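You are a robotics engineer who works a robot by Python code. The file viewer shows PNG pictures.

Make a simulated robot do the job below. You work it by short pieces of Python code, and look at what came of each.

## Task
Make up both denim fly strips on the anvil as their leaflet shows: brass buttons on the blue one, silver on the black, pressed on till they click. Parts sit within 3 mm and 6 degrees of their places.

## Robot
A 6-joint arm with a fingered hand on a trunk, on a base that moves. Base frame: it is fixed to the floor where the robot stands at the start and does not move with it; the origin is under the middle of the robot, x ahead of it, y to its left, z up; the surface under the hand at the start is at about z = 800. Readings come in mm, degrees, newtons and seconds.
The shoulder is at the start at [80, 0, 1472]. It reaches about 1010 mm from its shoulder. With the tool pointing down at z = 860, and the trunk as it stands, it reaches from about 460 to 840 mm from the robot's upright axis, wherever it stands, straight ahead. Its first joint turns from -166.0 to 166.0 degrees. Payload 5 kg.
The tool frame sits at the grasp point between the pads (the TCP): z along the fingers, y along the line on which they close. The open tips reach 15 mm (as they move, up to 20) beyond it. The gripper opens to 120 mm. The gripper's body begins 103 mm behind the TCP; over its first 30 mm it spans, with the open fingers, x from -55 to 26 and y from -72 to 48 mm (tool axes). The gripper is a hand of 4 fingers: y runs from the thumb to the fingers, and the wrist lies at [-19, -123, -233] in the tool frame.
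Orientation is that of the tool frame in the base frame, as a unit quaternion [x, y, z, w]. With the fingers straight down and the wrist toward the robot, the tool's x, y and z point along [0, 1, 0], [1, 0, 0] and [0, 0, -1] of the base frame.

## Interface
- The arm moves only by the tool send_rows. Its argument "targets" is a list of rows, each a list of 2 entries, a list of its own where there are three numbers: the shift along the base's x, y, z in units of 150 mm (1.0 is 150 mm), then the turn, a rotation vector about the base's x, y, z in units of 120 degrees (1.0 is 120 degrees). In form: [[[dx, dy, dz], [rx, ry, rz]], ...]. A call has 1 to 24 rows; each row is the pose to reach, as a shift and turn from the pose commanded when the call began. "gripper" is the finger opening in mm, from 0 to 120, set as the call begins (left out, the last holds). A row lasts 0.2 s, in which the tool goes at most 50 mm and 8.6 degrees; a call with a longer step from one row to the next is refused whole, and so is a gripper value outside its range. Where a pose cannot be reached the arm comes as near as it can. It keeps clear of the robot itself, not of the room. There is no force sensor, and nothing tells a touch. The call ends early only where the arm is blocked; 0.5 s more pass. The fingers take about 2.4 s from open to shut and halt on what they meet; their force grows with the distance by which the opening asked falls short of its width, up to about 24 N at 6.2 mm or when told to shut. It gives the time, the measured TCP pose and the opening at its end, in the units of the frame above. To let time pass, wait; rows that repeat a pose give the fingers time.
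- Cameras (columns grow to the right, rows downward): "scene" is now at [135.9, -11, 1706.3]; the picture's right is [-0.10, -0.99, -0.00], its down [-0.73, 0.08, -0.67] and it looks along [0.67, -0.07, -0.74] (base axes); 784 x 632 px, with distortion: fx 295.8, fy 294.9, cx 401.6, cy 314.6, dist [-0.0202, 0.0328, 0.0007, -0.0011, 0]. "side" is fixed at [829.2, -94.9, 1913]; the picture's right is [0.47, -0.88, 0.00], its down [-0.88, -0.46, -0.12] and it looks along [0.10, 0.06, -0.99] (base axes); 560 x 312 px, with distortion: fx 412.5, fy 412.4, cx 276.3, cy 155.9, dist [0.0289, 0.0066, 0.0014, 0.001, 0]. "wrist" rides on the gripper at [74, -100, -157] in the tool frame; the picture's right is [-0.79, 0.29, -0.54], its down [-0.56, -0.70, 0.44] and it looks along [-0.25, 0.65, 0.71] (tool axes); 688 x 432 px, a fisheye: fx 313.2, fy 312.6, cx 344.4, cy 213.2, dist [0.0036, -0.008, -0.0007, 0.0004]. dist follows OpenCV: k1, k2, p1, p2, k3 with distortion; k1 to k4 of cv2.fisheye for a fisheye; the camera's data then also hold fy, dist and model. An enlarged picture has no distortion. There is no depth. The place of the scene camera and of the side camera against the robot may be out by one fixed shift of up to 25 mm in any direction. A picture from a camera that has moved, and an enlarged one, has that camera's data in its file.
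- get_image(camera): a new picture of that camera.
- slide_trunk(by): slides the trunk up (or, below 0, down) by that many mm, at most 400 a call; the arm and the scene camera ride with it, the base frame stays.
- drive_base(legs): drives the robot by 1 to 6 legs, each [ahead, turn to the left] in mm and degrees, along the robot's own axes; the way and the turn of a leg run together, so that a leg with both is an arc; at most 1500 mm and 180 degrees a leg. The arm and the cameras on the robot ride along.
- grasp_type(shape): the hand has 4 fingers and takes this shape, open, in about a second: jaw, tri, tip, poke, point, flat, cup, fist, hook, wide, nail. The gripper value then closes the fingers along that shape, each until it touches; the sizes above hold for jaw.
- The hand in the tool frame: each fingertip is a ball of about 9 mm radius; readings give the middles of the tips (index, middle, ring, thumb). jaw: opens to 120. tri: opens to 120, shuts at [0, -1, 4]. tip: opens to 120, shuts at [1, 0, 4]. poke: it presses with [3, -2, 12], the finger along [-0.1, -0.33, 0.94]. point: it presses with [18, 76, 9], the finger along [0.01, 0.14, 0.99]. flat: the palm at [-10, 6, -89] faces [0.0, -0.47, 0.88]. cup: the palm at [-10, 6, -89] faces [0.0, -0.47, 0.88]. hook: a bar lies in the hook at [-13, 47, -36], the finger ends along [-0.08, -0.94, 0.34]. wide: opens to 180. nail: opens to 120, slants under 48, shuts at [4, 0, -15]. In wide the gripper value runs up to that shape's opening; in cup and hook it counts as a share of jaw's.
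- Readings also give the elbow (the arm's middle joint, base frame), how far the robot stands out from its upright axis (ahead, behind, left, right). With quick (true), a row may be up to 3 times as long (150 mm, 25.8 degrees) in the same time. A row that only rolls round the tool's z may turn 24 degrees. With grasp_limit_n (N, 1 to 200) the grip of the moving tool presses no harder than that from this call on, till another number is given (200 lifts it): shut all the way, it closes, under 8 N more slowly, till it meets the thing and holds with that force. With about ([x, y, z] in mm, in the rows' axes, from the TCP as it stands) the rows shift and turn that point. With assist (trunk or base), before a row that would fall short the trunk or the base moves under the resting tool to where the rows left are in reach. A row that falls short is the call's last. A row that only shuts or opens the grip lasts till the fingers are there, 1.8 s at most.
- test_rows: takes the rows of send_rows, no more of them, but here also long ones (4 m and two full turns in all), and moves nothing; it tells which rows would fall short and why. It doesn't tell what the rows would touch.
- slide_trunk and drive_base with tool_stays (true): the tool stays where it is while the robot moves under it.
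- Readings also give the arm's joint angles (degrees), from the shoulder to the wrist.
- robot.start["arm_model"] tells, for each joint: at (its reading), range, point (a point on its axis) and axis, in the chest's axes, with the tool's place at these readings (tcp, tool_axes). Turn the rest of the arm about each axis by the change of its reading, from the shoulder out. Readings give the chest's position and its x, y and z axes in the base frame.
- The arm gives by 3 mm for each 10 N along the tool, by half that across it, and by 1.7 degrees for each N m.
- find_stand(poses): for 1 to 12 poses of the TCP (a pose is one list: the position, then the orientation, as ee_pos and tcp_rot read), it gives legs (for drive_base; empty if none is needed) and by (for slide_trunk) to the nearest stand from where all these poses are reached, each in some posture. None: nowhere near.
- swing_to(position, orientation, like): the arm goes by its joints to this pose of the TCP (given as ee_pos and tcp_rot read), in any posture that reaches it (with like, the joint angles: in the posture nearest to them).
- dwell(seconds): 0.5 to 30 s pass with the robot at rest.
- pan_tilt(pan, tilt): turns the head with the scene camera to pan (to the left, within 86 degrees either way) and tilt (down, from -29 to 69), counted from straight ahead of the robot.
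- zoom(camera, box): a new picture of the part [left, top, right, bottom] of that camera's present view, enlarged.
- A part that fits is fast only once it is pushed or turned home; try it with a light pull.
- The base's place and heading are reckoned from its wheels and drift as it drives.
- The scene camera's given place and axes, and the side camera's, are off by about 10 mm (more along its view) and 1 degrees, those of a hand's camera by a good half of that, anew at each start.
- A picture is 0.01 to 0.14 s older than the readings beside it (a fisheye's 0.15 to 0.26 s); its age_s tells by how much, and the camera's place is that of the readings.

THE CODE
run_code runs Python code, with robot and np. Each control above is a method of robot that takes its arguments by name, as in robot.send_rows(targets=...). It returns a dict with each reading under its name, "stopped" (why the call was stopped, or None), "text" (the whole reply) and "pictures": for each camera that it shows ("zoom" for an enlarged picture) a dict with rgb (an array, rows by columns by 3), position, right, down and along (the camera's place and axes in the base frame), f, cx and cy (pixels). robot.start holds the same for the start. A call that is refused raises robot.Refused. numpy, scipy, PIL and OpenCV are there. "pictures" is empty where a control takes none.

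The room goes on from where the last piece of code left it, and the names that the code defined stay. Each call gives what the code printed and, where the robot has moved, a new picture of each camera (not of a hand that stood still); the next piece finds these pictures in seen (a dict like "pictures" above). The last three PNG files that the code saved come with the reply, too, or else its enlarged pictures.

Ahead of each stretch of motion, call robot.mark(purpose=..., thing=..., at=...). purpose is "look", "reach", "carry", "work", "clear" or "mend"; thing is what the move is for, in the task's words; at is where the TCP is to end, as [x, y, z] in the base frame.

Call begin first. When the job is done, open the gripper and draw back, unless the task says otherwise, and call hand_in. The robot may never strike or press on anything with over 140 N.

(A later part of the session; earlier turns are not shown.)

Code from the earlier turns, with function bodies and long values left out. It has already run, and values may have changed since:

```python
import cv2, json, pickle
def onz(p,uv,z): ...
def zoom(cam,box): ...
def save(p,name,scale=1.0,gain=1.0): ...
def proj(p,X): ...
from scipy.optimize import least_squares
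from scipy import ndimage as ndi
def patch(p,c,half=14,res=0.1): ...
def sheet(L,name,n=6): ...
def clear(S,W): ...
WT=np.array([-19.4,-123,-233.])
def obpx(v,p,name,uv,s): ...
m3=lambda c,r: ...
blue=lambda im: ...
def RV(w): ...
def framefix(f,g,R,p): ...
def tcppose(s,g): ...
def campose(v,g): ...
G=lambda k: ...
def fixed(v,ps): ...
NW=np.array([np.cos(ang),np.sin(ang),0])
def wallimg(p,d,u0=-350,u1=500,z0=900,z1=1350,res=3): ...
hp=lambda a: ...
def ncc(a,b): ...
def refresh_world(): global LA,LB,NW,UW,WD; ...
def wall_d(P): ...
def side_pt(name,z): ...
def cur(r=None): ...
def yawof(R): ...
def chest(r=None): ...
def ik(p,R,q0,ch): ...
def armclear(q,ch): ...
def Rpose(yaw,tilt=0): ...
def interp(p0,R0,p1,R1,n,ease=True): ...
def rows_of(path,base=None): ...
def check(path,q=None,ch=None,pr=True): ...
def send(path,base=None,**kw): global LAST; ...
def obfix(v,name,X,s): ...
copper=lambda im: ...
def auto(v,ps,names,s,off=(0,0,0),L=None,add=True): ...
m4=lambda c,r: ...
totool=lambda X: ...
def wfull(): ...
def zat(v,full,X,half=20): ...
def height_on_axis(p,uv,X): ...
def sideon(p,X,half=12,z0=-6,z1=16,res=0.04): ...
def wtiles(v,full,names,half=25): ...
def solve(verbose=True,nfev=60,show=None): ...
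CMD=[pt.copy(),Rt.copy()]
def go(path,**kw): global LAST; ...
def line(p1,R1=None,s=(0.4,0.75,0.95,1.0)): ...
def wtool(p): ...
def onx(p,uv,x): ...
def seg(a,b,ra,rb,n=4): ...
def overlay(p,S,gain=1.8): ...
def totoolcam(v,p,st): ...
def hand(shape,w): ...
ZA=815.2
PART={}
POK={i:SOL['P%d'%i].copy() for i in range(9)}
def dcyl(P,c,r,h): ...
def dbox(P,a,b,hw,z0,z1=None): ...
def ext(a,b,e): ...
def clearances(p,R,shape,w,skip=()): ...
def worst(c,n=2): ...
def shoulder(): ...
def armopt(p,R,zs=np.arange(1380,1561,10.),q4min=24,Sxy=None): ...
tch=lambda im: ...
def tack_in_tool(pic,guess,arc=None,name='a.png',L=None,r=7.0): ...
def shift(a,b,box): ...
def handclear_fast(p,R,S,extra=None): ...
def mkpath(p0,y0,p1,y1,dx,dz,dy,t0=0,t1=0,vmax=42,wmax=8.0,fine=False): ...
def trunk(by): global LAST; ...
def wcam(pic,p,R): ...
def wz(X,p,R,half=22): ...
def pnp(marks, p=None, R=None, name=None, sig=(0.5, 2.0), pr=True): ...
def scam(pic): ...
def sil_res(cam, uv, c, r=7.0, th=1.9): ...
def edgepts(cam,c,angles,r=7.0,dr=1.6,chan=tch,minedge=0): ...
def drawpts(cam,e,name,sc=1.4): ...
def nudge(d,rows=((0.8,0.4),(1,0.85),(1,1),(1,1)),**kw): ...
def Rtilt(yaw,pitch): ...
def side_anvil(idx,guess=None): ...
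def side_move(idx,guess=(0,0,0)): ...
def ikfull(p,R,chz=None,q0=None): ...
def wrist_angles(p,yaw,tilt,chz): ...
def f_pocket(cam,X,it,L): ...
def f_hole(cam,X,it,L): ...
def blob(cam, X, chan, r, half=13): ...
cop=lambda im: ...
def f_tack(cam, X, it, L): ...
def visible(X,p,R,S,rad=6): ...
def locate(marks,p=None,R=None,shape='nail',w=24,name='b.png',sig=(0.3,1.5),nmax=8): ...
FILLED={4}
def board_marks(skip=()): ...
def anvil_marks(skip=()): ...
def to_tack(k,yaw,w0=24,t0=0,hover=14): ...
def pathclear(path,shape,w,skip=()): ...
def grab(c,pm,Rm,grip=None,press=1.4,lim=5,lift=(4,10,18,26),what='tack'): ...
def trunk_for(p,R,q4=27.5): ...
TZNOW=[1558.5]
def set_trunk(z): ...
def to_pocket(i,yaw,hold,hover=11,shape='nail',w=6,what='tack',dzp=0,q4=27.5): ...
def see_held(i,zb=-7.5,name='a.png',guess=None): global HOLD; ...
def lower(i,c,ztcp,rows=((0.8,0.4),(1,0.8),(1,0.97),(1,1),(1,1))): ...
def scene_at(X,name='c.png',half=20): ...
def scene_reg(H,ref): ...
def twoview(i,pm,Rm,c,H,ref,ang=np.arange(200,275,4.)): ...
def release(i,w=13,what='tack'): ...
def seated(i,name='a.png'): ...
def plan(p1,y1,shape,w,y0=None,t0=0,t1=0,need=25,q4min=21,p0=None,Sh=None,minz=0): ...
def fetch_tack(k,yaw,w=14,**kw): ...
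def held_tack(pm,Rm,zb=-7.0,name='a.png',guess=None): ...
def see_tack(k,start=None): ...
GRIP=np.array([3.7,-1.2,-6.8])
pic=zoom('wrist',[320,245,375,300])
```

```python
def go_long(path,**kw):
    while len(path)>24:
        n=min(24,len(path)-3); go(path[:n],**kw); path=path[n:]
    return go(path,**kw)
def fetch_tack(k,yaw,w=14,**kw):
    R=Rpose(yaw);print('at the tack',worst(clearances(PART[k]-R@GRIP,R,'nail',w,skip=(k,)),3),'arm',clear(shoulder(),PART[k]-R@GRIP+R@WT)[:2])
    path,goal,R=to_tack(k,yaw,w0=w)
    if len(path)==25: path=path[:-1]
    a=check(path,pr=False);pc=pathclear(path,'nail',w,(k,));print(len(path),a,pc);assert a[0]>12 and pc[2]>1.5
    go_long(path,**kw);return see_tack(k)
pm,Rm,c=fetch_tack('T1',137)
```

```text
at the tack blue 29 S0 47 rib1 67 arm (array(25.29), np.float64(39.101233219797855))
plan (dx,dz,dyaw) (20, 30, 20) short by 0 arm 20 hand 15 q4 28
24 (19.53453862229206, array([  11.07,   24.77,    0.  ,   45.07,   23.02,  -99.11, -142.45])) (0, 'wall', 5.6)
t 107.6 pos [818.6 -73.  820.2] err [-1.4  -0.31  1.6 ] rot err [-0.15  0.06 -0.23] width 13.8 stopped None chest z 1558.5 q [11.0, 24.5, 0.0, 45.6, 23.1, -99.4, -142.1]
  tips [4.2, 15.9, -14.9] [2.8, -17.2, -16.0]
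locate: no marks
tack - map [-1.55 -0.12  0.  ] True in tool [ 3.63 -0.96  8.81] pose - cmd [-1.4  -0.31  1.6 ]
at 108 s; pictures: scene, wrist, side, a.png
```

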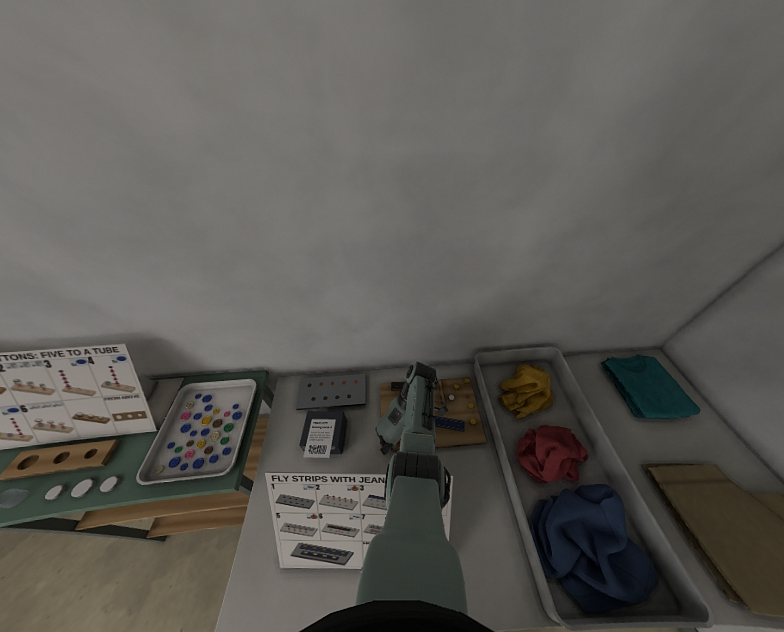

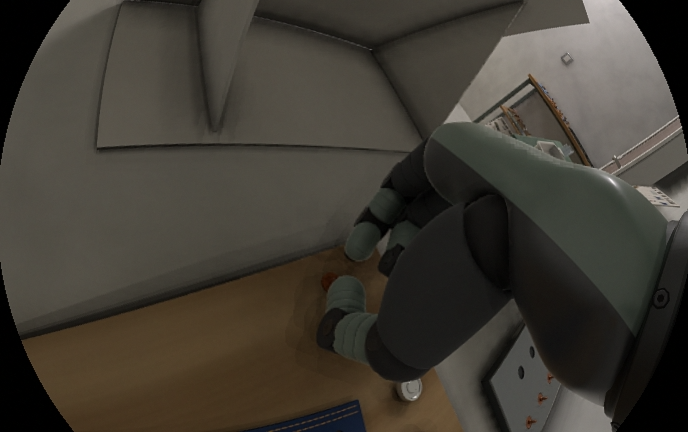

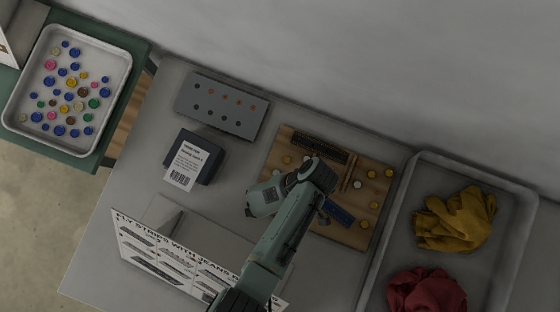

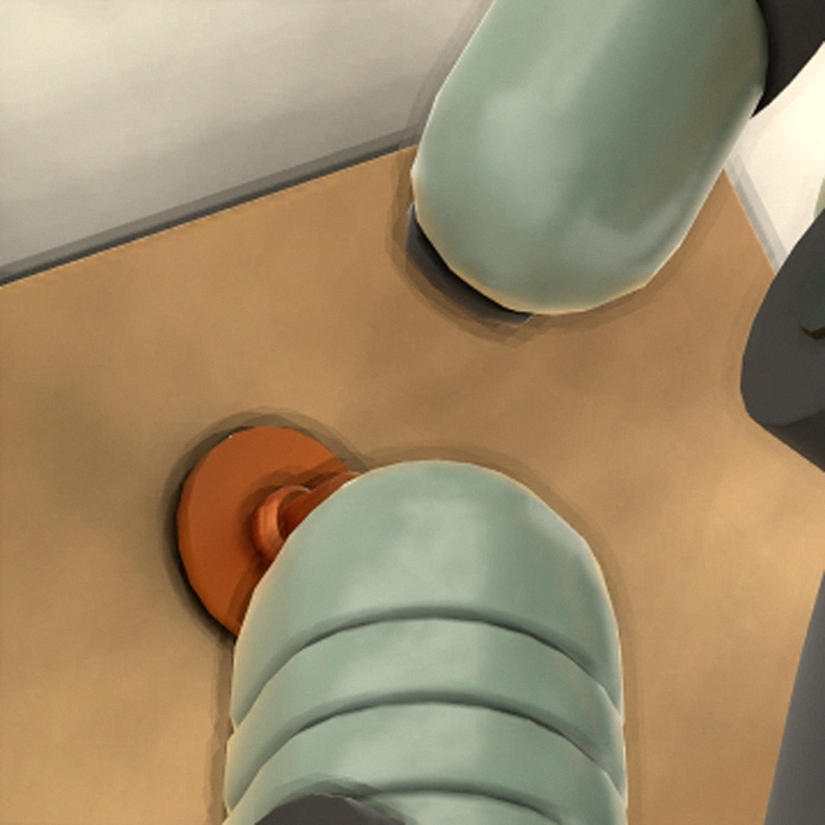

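```python
def descend(c,pm,Rm,grip=None,press=1.4):
    grip=GRIP if grip is None else grip
    CMD[0],CMD[1]=pm.copy(),Rm.copy();d=(c-Rm@grip)-pm-[0,0,press]
    nudge(d,rows=((0.8,0.35),(1,0.7),(1,0.92),(1,1)))
def shut_lift(lim=5,lift=(4,10,18,26),what='tack',to=2):
    go([(CMD[0],CMD[1])],gripper=0,grasp_limit_n=lim)
    robot.mark(purpose='carry',thing=what+' to its place on the anvil',at=POK[to].tolist())
    go([(CMD[0]+[0,0,d_],CMD[1]) for d_ in lift])
    pic=zoom('wrist',[305,230,385,310]);save(pic,'a.png',1.2,2.0);return pic
descend(c,pm,Rm,press=1.2)
p_,R_=cur();pic=zoom('wrist',[305,230,385,310]);save(pic,'a.png',1.2,2.0)
print(held_tack(p_,R_,-6.8,'b.png'))
```

```text
t 108.6 pos [820.8 -71.6 803.7] err [2.34 1.23 0.31] rot err [0. 0. 0.] width 14.7 stopped None chest z 1557.1 q [10.9, 26.8, 0.0, 38.8, 23.0, -95.2, -143.7]
  tips [4.2, 15.9, -14.9] [2.8, -17.2, -16.0]
held tack in tool [ 4.18 -2.33 -6.8 ] good 30 of 30
[819.64 -76.23 810.51]
at 109 s; pictures: scene, wrist, side, a.png, b.png
```

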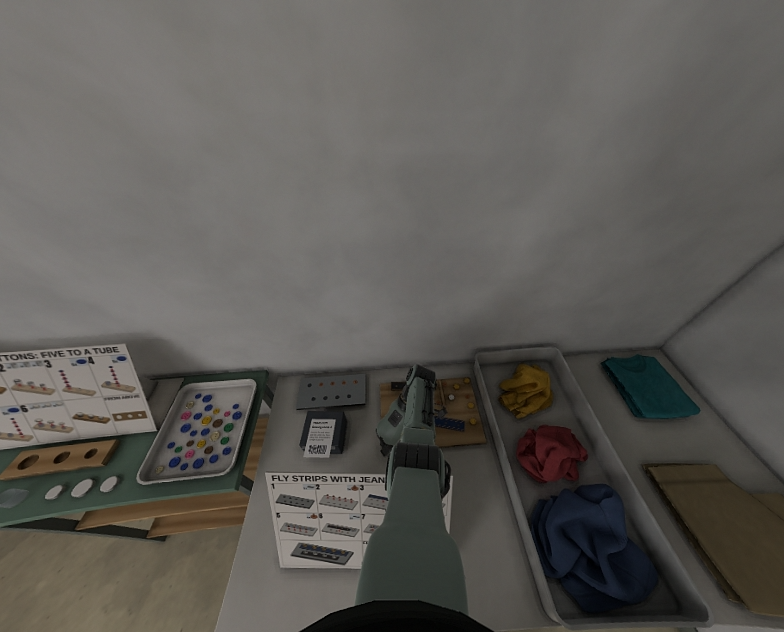

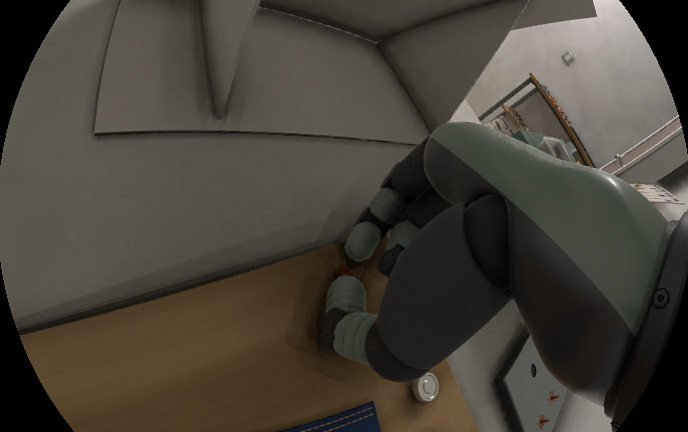

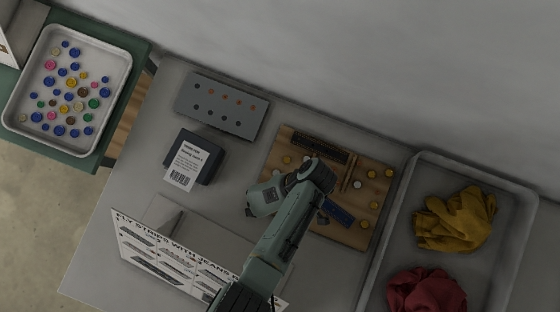

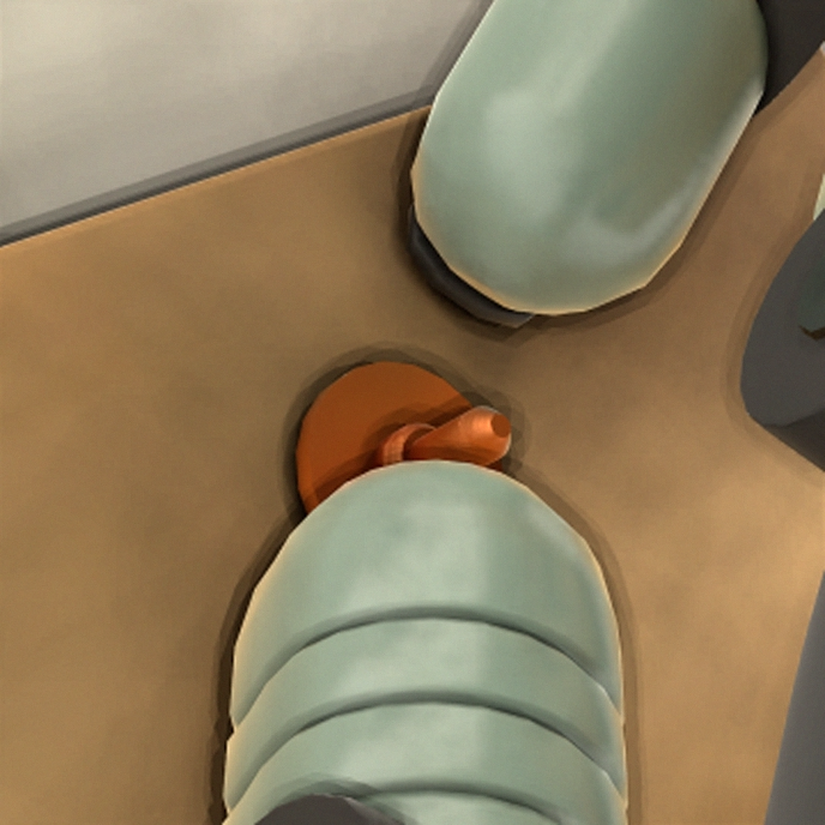

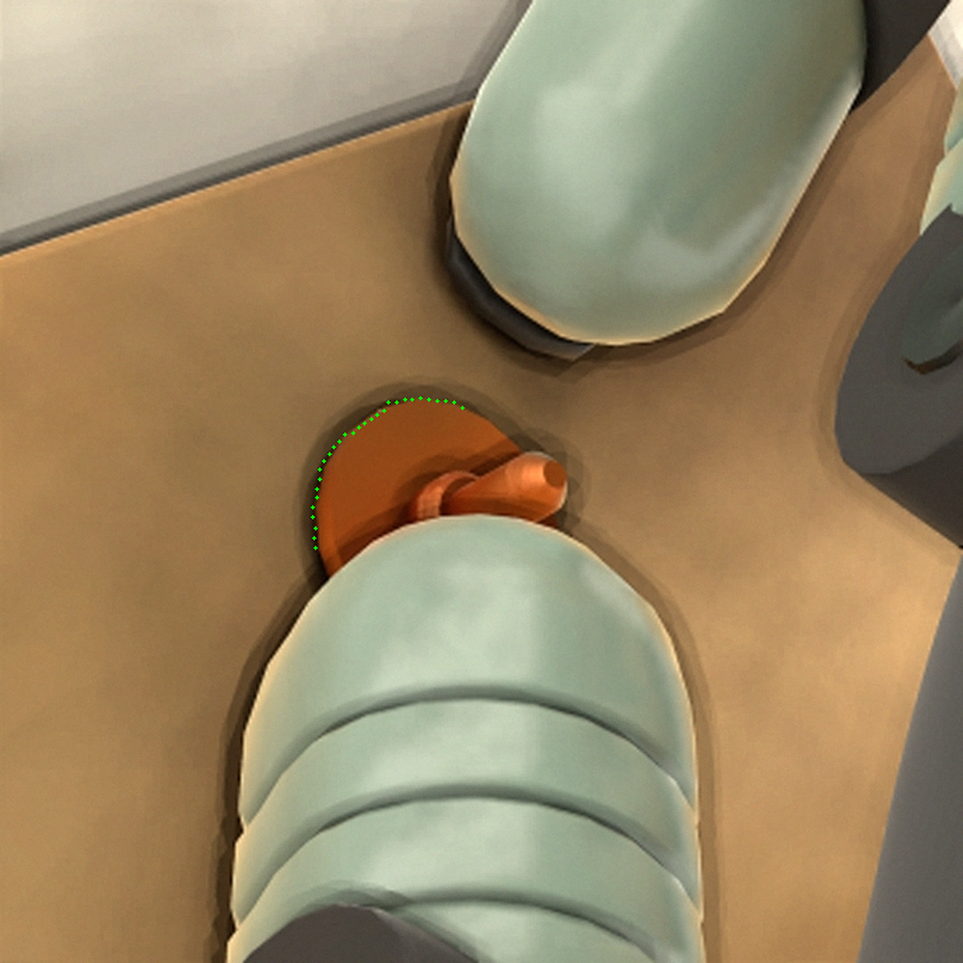

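```python
shut_lift(to=0);PART.pop('T1')
p_,R_=cur();c=held_tack(p_,R_,-7.3,'b.png');HOLD=(c-p_)@R_
```

```text
t 109.3 pos [819.6 -70.8 804.1] err [1.14 2.03 0.71] rot err [0. 0. 0.] width 5.4 stopped None chest z 1558.9 q [10.9, 26.8, 0.0, 38.8, 23.0, -95.3, -143.7]
  tips [5.5, 13.3, -13.8] [2.7, -13.3, -16.3]
t 110.6 pos [818.4 -72.1 827.6] err [-0.06  0.73 -1.79] rot err [0. 0. 0.] width 6.7 stopped None chest z 1558.2 q [11.0, 23.4, 0.0, 49.0, 23.3, -101.5, -141.1]
  tips [5.0, 11.6, -14.7] [2.8, -14.0, -16.9]
held tack in tool [ 5.63  0.59 -7.3 ] good 27 of 30
at 111 s; pictures: scene, wrist, side, a.png, b.png
```

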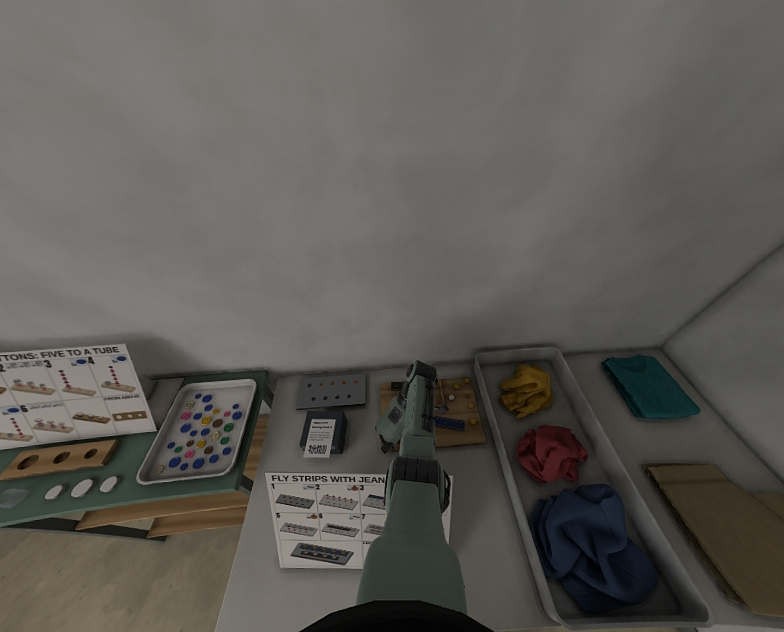

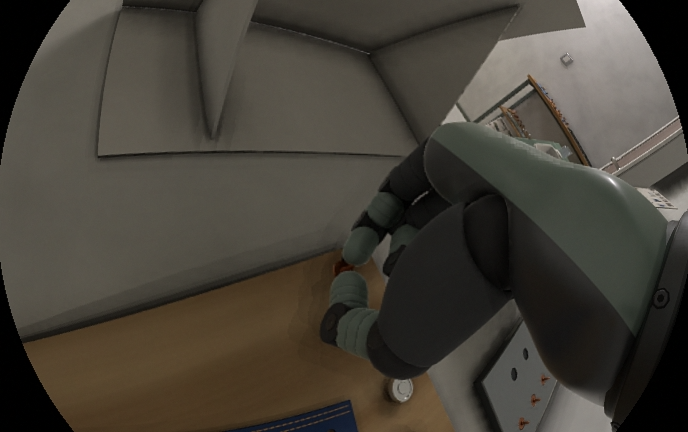

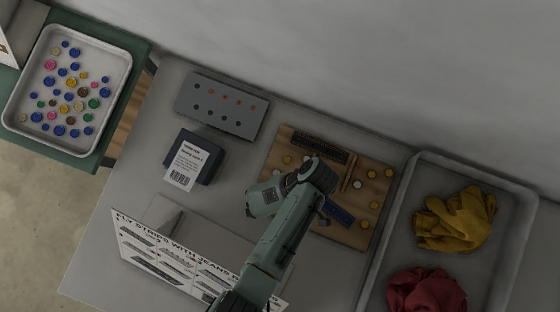

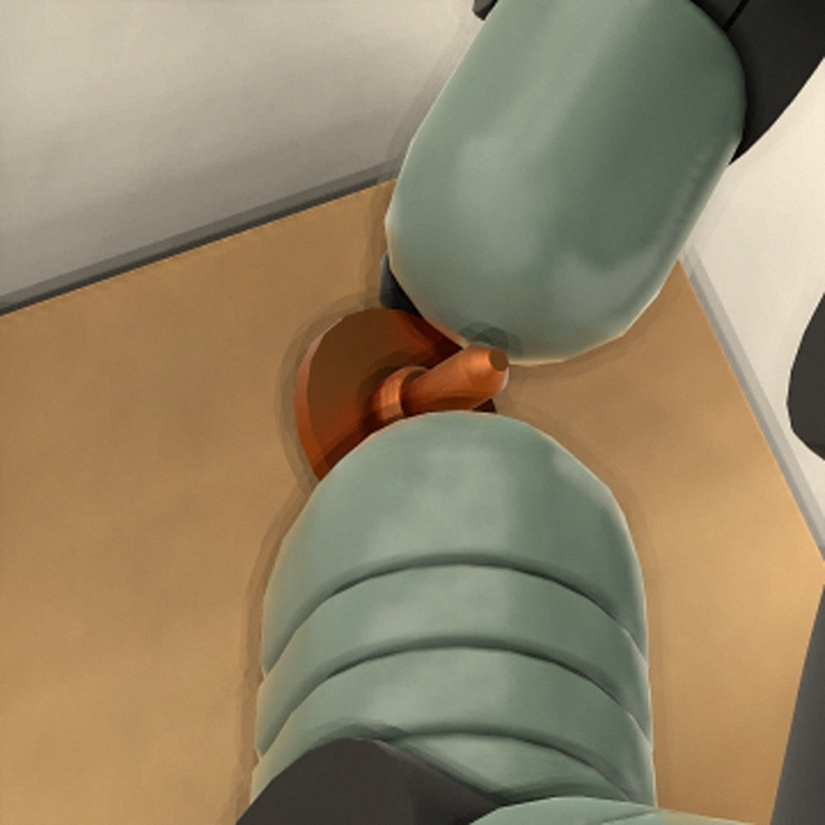

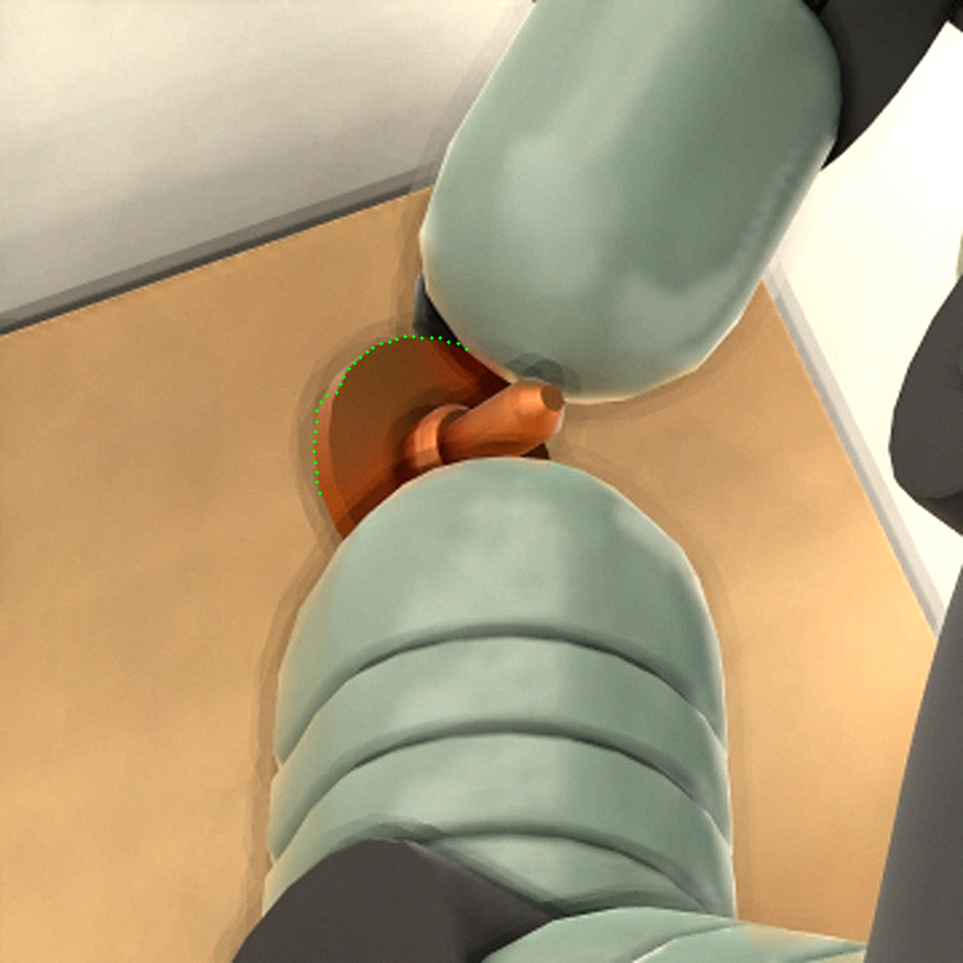

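```python
def to_pocket(i,yaw,hold,hover=11,shape='nail',w=6,what='tack',dzp=0,q4=27.5):
    R=Rpose(yaw);final=POK[i]+[0,0,dzp]-R@hold;zt=trunk_for(final,R,q4);drop=max(TZNOW[0]-zt,0);drop=0 if drop<8 else drop
    robot.mark(purpose='carry',thing=what+' to its place on the anvil',at=final.tolist())
    a0=clear(np.array([*shoulder()[:2],TZNOW[0]-drop]),final+R@WT)[:2]
    print('final',worst(clearances(final,R,shape,w+10)),'arm',a0,'drop',drop)
    path=plan(final+[0,0,hover+drop]-1.5*NW,yaw,shape,w,minz=30)
    if not drop: path.append(path[-1])
    a=check(path,pr=False)[0];pc=pathclear(path,shape,w)
    print(len(path),a,pc);assert a>12 and pc[2]>2 and a0[0]>12
    go_long(path)
    if drop: set_trunk(TZNOW[0]-drop)
for yaw in (-15,-20,-25,-30):
    R=Rpose(yaw);final=POK[0]-R@HOLD;zt=trunk_for(final,R,27.5)
    print(yaw,zt,worst(clearances(final,R,'nail',14)),clear(np.array([*shoulder()[:2],zt]),final+R@WT)[:2])
to_pocket(0,-22,HOLD)
pic=zoom('wrist',[305,230,385,310]);save(pic,'a.png',1.2,2.0)
```

```text
-15 1468.9712846992752 wall 3 box 68 (array(18.8), np.float64(27.50000000000021))
-20 1457.6222839714555 wall 5 box 71 (array(15.33), np.float64(27.500000000000117))
-25 1444.6813204753475 wall 7 box 74 (array(11.37), np.float64(27.500000000000117))
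-30 1430.0933964315373 wall 10 box 78 (array(6.81), np.float64(27.500000000000117))
final wall 5 box 72 arm (array(13.91), np.float64(27.500000000000117)) drop 105.86036251345081
plan (dx,dz,dyaw) (0, 30, 20) short by 0 arm 18 hand 20 q4 34
23 19.88258506565832 (22, 'wall', 9.6)
t 115.7 pos [1007.   257.1  922.6] err [ 0.39  1.95 -2.2 ] rot err [-0.1  -0.06 -0.27] width 5.8 stopped None chest z 1558.2 q [-32.2, 42.2, 0.0, 32.6, -37.5, -61.4, 76.9]
  tips [4.9, 11.7, -14.6] [4.0, -14.2, -15.9]
trunk -105.9 pos [1007.5, 256.1, 817.9] err [ 0.89  0.95 -1.  ] chest z 1452.5 q [-32.2, 42.1, 0.0, 32.9, -37.4, -61.5, 76.7] None
at 118 s; pictures: scene, wrist, side, a.png
```

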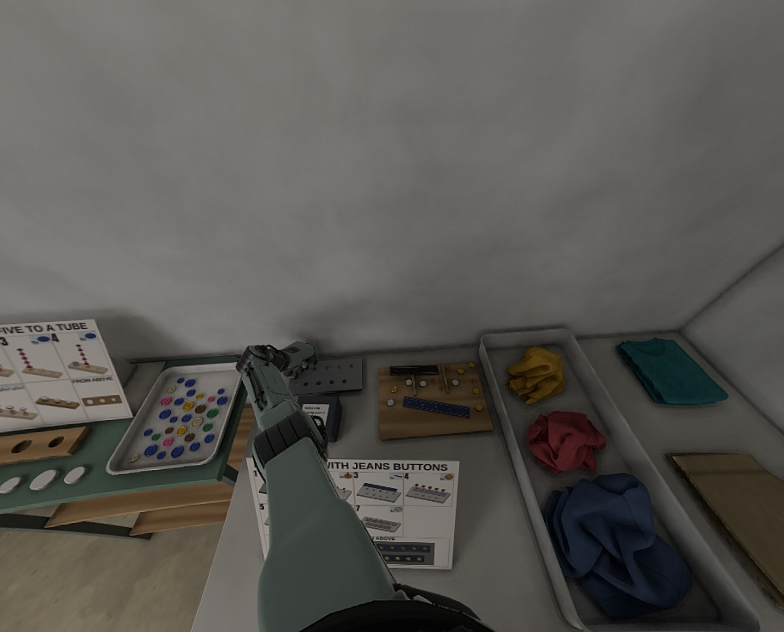

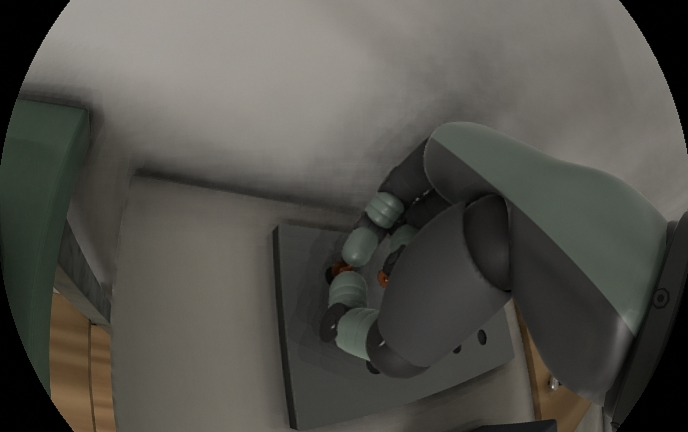

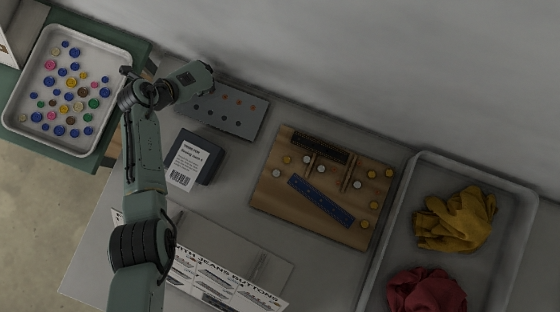

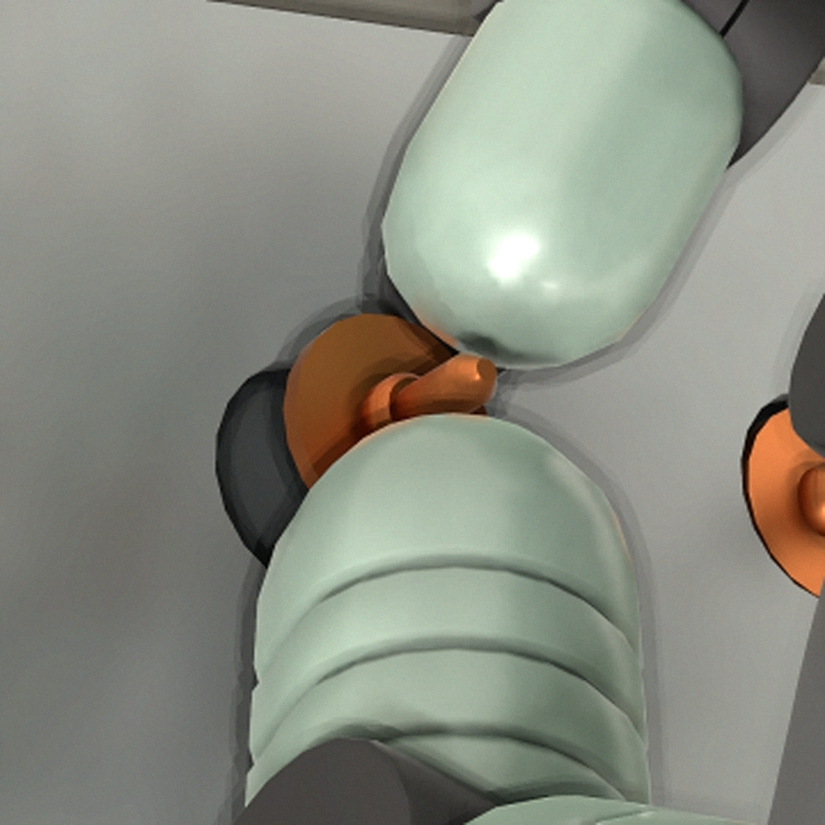

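```python
def rim_pts(cam,X,r,dr,angs,minedge=6):
    g=ndi.gaussian_filter(cam['rgb'].astype(float).mean(2),1.0);im=cam['rgb'].astype(float);out=[];rs=np.arange(r-dr,r+dr+0.6,0.03)
    for a in np.radians(angs):
        P=X+np.outer(rs,[np.cos(a),np.sin(a),0]);uv=proj(cam,P)
        if uv.min()<2 or uv[:,0].max()>g.shape[1]-3 or uv[:,1].max()>g.shape[0]-3: continue
        v=ndi.map_coordinates(g,[uv[:,1],uv[:,0]],order=1);dv=np.gradient(v);j=dv[:-20].argmax()
        if not(3<j<len(rs)-24): continue
        ins=v[max(j-12,0):j-3].mean();o=v[j+6:j+20].mean()
        ci=im[int(uv[max(j-7,0),1]),int(uv[max(j-7,0),0])];co=im[int(uv[j+12,1]),int(uv[j+12,0])]
        if o-ins>minedge and ins<0.62*o and abs(co[1]-co[0])<0.1*co[1]+2 and ci[0]-ci[2]<22: out.append(uv[j])
    return np.array(out).reshape(-1,2)
def locate_rims(idx,p=None,R=None,name='b.png',sig=(0.25,1.5),drs=(2.5,1.0,0.7)):
    if p is None: p,R=cur()
    p0,R0=p.copy(),R.copy();pics={i:wz(POK[i],p,R,24) for i in idx};pics={i:q for i,q in pics.items() if q is not None};x=np.zeros(6)
    for dr in drs:
        E={i:rim_pts(wcam(q,p,R),POK[i],7.55,dr,np.arange(0,360,6.)) for i,q in pics.items()};E={i:e for i,e in E.items() if len(e)>=5}
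        def res(x):
            pp=p0+x[3:];RR=RV(x[:3])@R0
            return np.concatenate([(np.linalg.norm(onz(wcam(pics[i],pp,RR),e,ZA)[:,:2]-POK[i][:2],axis=1)-7.55)/0.25 for i,e in E.items()]+[x[:3]/sig[0],x[3:]/sig[1]])
        f=least_squares(res,x,loss='cauchy',f_scale=0.8);x=f.x;p=p0+x[3:];R=RV(x[:3])@R0
    sd=np.sqrt(np.diag(np.linalg.inv(f.jac.T@f.jac)))[3:];L=[]
    for i,e in E.items():
        cam=wcam(pics[i],p,R);v=np.clip(patch([cam],POK[i],12).astype(float)*1.8,0,255).astype(np.uint8).copy()
        for q in onz(cam,e,ZA)-POK[i]: cv2.circle(v,(int(120-q[1]*10),int(120-q[0]*10)),1,(0,255,0),-1)
        cv2.circle(v,(120,120),75,(255,255,0),1);L.append(cv2.resize(v,(200,200)))
    if name: sheet(L,name,len(L))
    print('rims',{i:len(e) for i,e in E.items()},'corr',x,'sd',sd,'med',np.median(np.abs(f.fun[:-6]))*0.25);return p,R
pm,Rm=locate_rims([0,1,5,7,8]);c=held_tack(pm,Rm,-7.6,'a.png');print(pm,c-POK[0])
HS=scene_at(POK[0])
```

```text
rims {0: 22, 1: 18, 5: 22, 7: 23, 8: 60} corr [-0.03  0.11  0.24  0.75 -0.33 -0.98] sd [0.09 0.17 0.25] med 0.032699948149200075
held tack in tool [ 6.35 -0.39 -7.61] good 30 of 30
[1008.25  255.77  816.92] [-0.48  1.49  9.27]
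at 118 s; pictures: b.png, a.png, c.png
```

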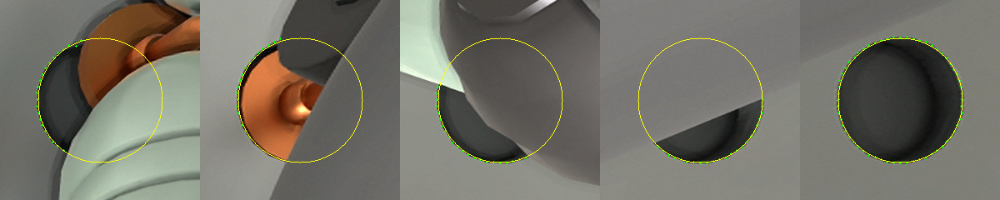

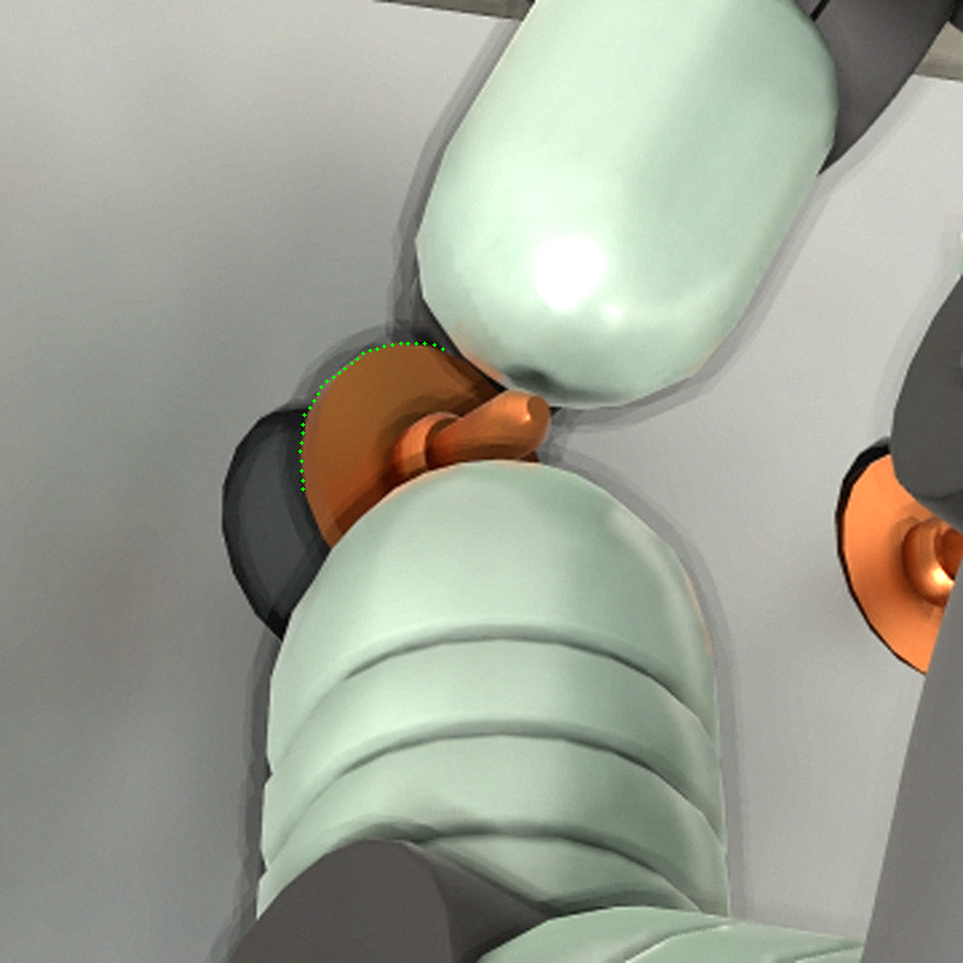

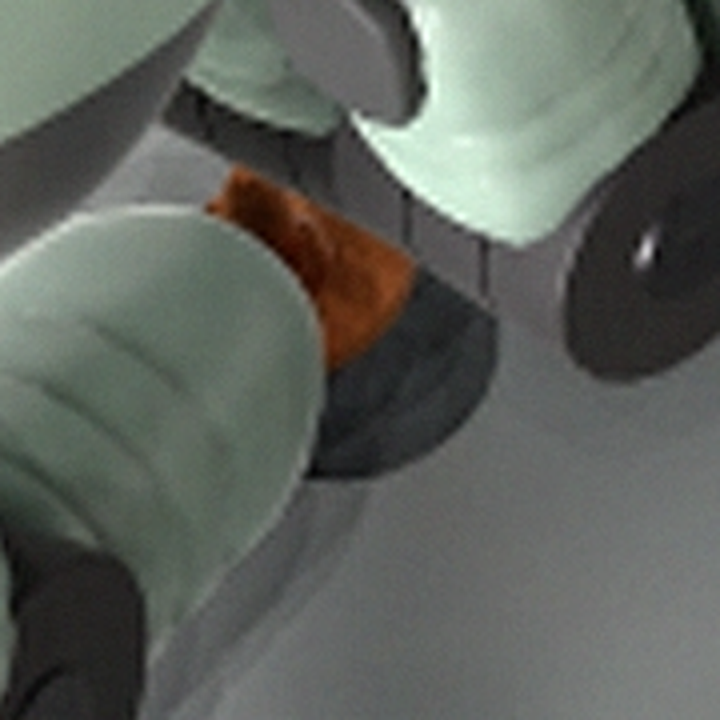

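```python
def see_held(i,zb=-7.5,name='a.png',guess=None,idx=None):
    global HOLD
    pm,Rm=locate_rims(idx or [j for j in range(9) if j!=i]);c=held_tack(pm,Rm,zb,name,guess);HOLD=(c-pm)@Rm
    print('tcp',pm,'tack - pocket',c-POK[i],'pose - cmd',pm-CMD[0]);CMD[0],CMD[1]=pm.copy(),Rm.copy();return pm,Rm,c
CMD[0],CMD[1]=pm.copy(),Rm.copy()
lower(0,c,ZA-6.4)
pm,Rm,c=see_held(0,zb=-7.6,idx=[5,7,8])
HS=scene_at(POK[0])
```

```text
t 118.6 pos [1008.5  255.3  808.7] err [-0.23  1.02 -0.1 ] rot err [ 0.12 -0.05 -0.24] width 5.8 stopped None chest z 1452.5 q [-32.0, 43.7, 0.0, 28.3, -38.4, -59.0, 78.7]
  tips [4.9, 11.7, -14.6] [4.0, -14.2, -15.9]
rims {5: 11, 7: 33, 8: 60} corr [-0.07 -0.04  0.28  0.71 -0.5   0.24] sd [0.15 0.63 0.74] med 0.03950388095140722
held tack in tool [ 6.41 -0.4  -7.6 ] good 30 of 30
tcp [1009.21  254.8   808.94] tack - pocket [0.48 0.57 1.29] pose - cmd [0.48 0.52 0.14]
at 119 s; pictures: scene, wrist, side, b.png, a.png, c.png
```

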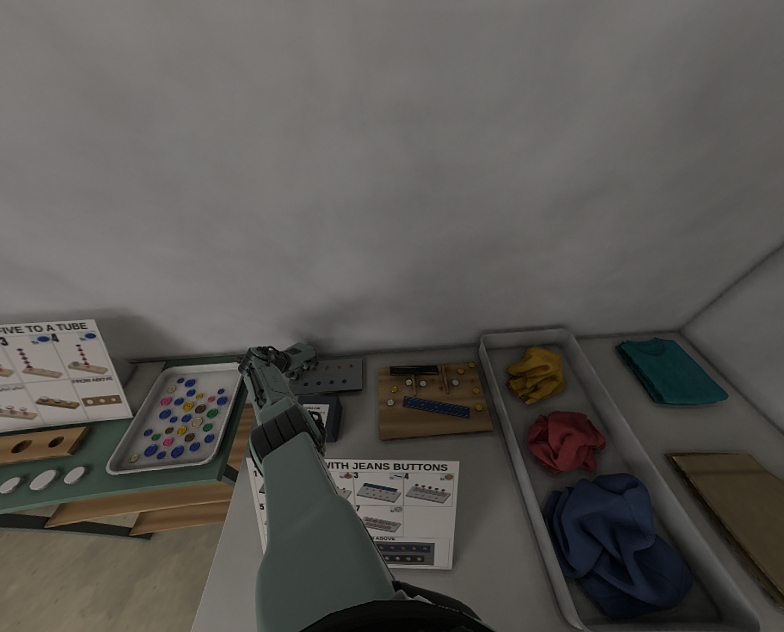

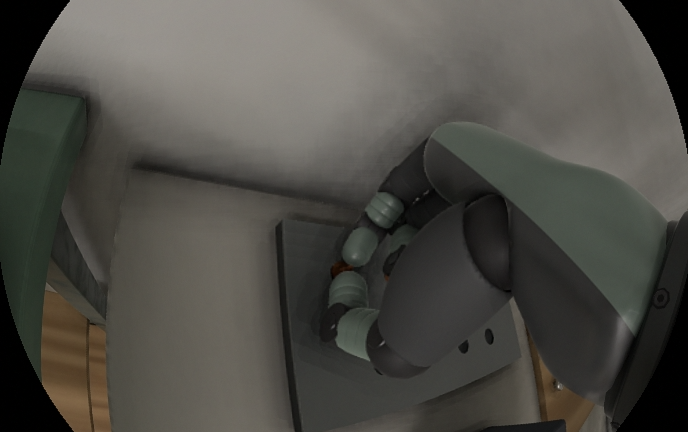

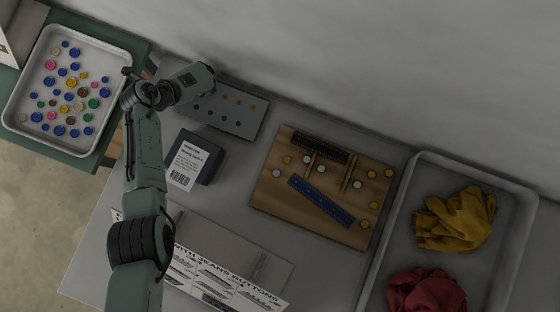

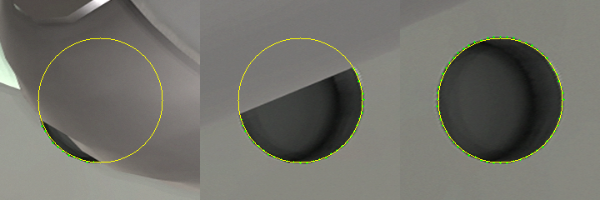

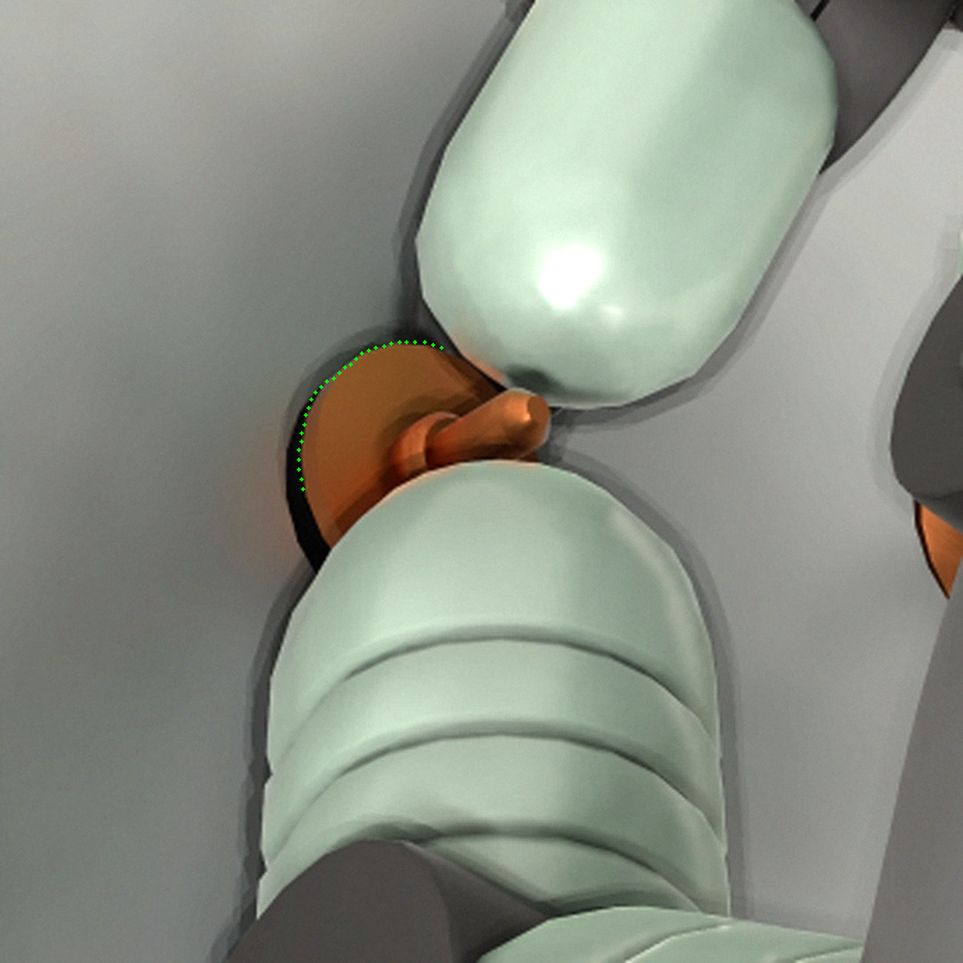

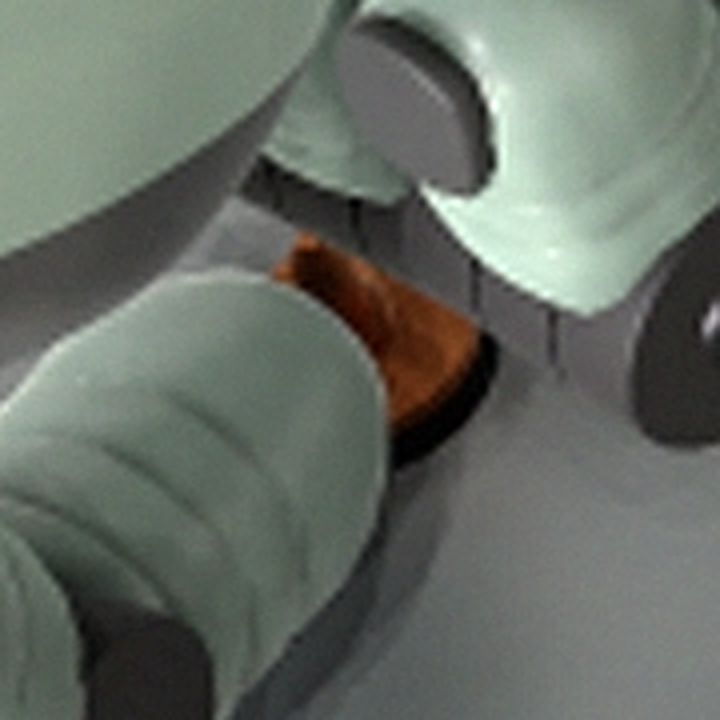

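```python
pm,Rm=locate_rims([0,5,7,8],drs=(1.0,0.7,0.6));c=held_tack(pm,Rm,-7.6,None);print(pm,c-POK[0])
c2=twoview(0,pm,Rm,c,HS,[5,6,7])
```

```text
rims {0: 8, 5: 11, 7: 33, 8: 60} corr [-0.1   0.    0.29  0.69 -0.58  0.09] sd [0.12 0.28 0.42] med 0.03444895629163769
held tack in tool [ 6.42 -0.42 -7.61] good 30 of 30
[1009.19  254.72  808.79] [0.46 0.51 1.15]
scene reg [[0.33 0.19 0.  ]
 [0.31 0.19 0.  ]]
n 30 15
bottom centre - pocket [0.58 0.24 0.95] in tool [ 6.21 -0.2  -7.41] 0.09532773001608359
at 119 s; pictures: b.png, c.png
```

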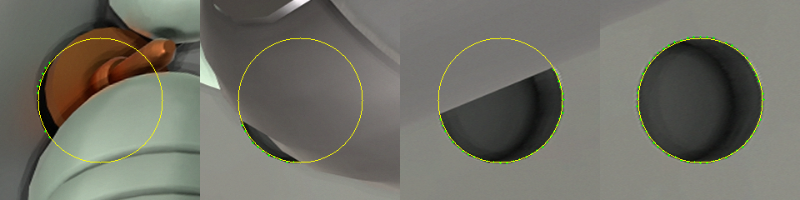

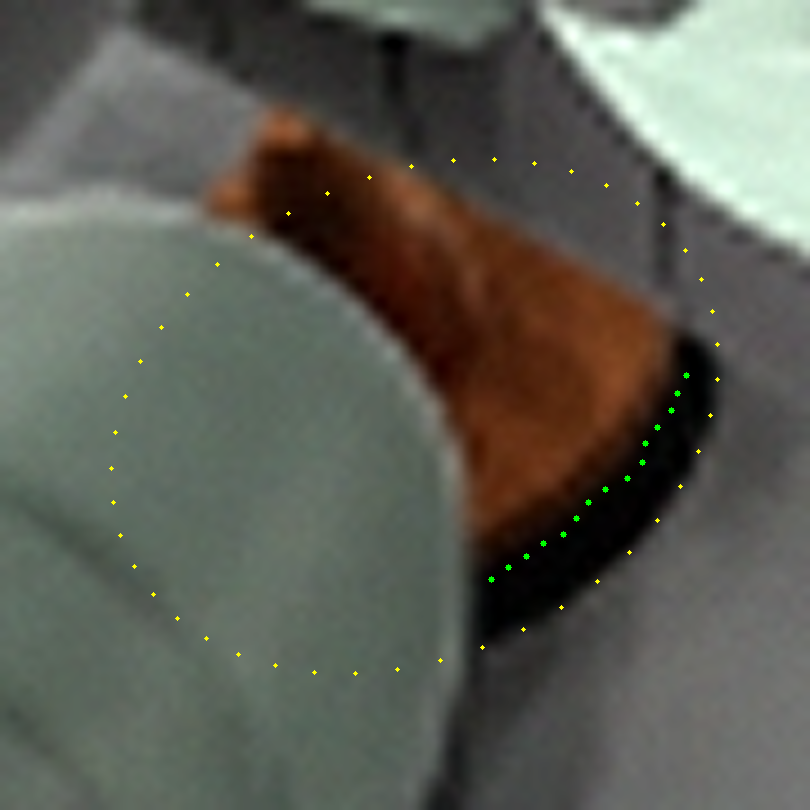

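```python
CMD[0],CMD[1]=pm.copy(),Rm.copy()
nudge([-0.5,-0.3,-0.9],rows=((1,0.7),(1,1),(1,1)))
pm,Rm=locate_rims([0,5,7,8],drs=(2.0,1.0,0.6));c=held_tack(pm,Rm,-7.4,'a.png');print(pm,c-POK[0])
HS=scene_at(POK[0]);c2=twoview(0,pm,Rm,c,HS,[5,6,7])
```

```text
t 119.3 pos [1007.5  255.   808.7] err [-1.19  0.58  0.81] rot err [ 0.   -0.07 -0.29] width 5.8 stopped None chest z 1452.5 q [-32.0, 43.1, 0.0, 29.4, -38.2, -59.4, 78.3]
  tips [4.9, 11.7, -14.6] [4.0, -14.2, -15.9]
rims {0: 22, 5: 11, 7: 28, 8: 60} corr [-0.09  0.08  0.22  0.54 -1.77 -0.14] sd [0.12 0.21 0.32] med 0.036511421556799206
held tack in tool [ 6.31 -0.24 -7.41] good 29 of 30
[1008.04  253.23  808.56] [-0.57 -1.14  0.71]
scene reg [[0.36 0.18 0.  ]
 [0.32 0.19 0.  ]]
n 30 16
bottom centre - pocket [-0.79 -0.92  1.23] in tool [ 6.43 -0.52 -7.93] 0.10060805444007972
at 119 s; pictures: scene, wrist, side, b.png, a.png, c.png
```

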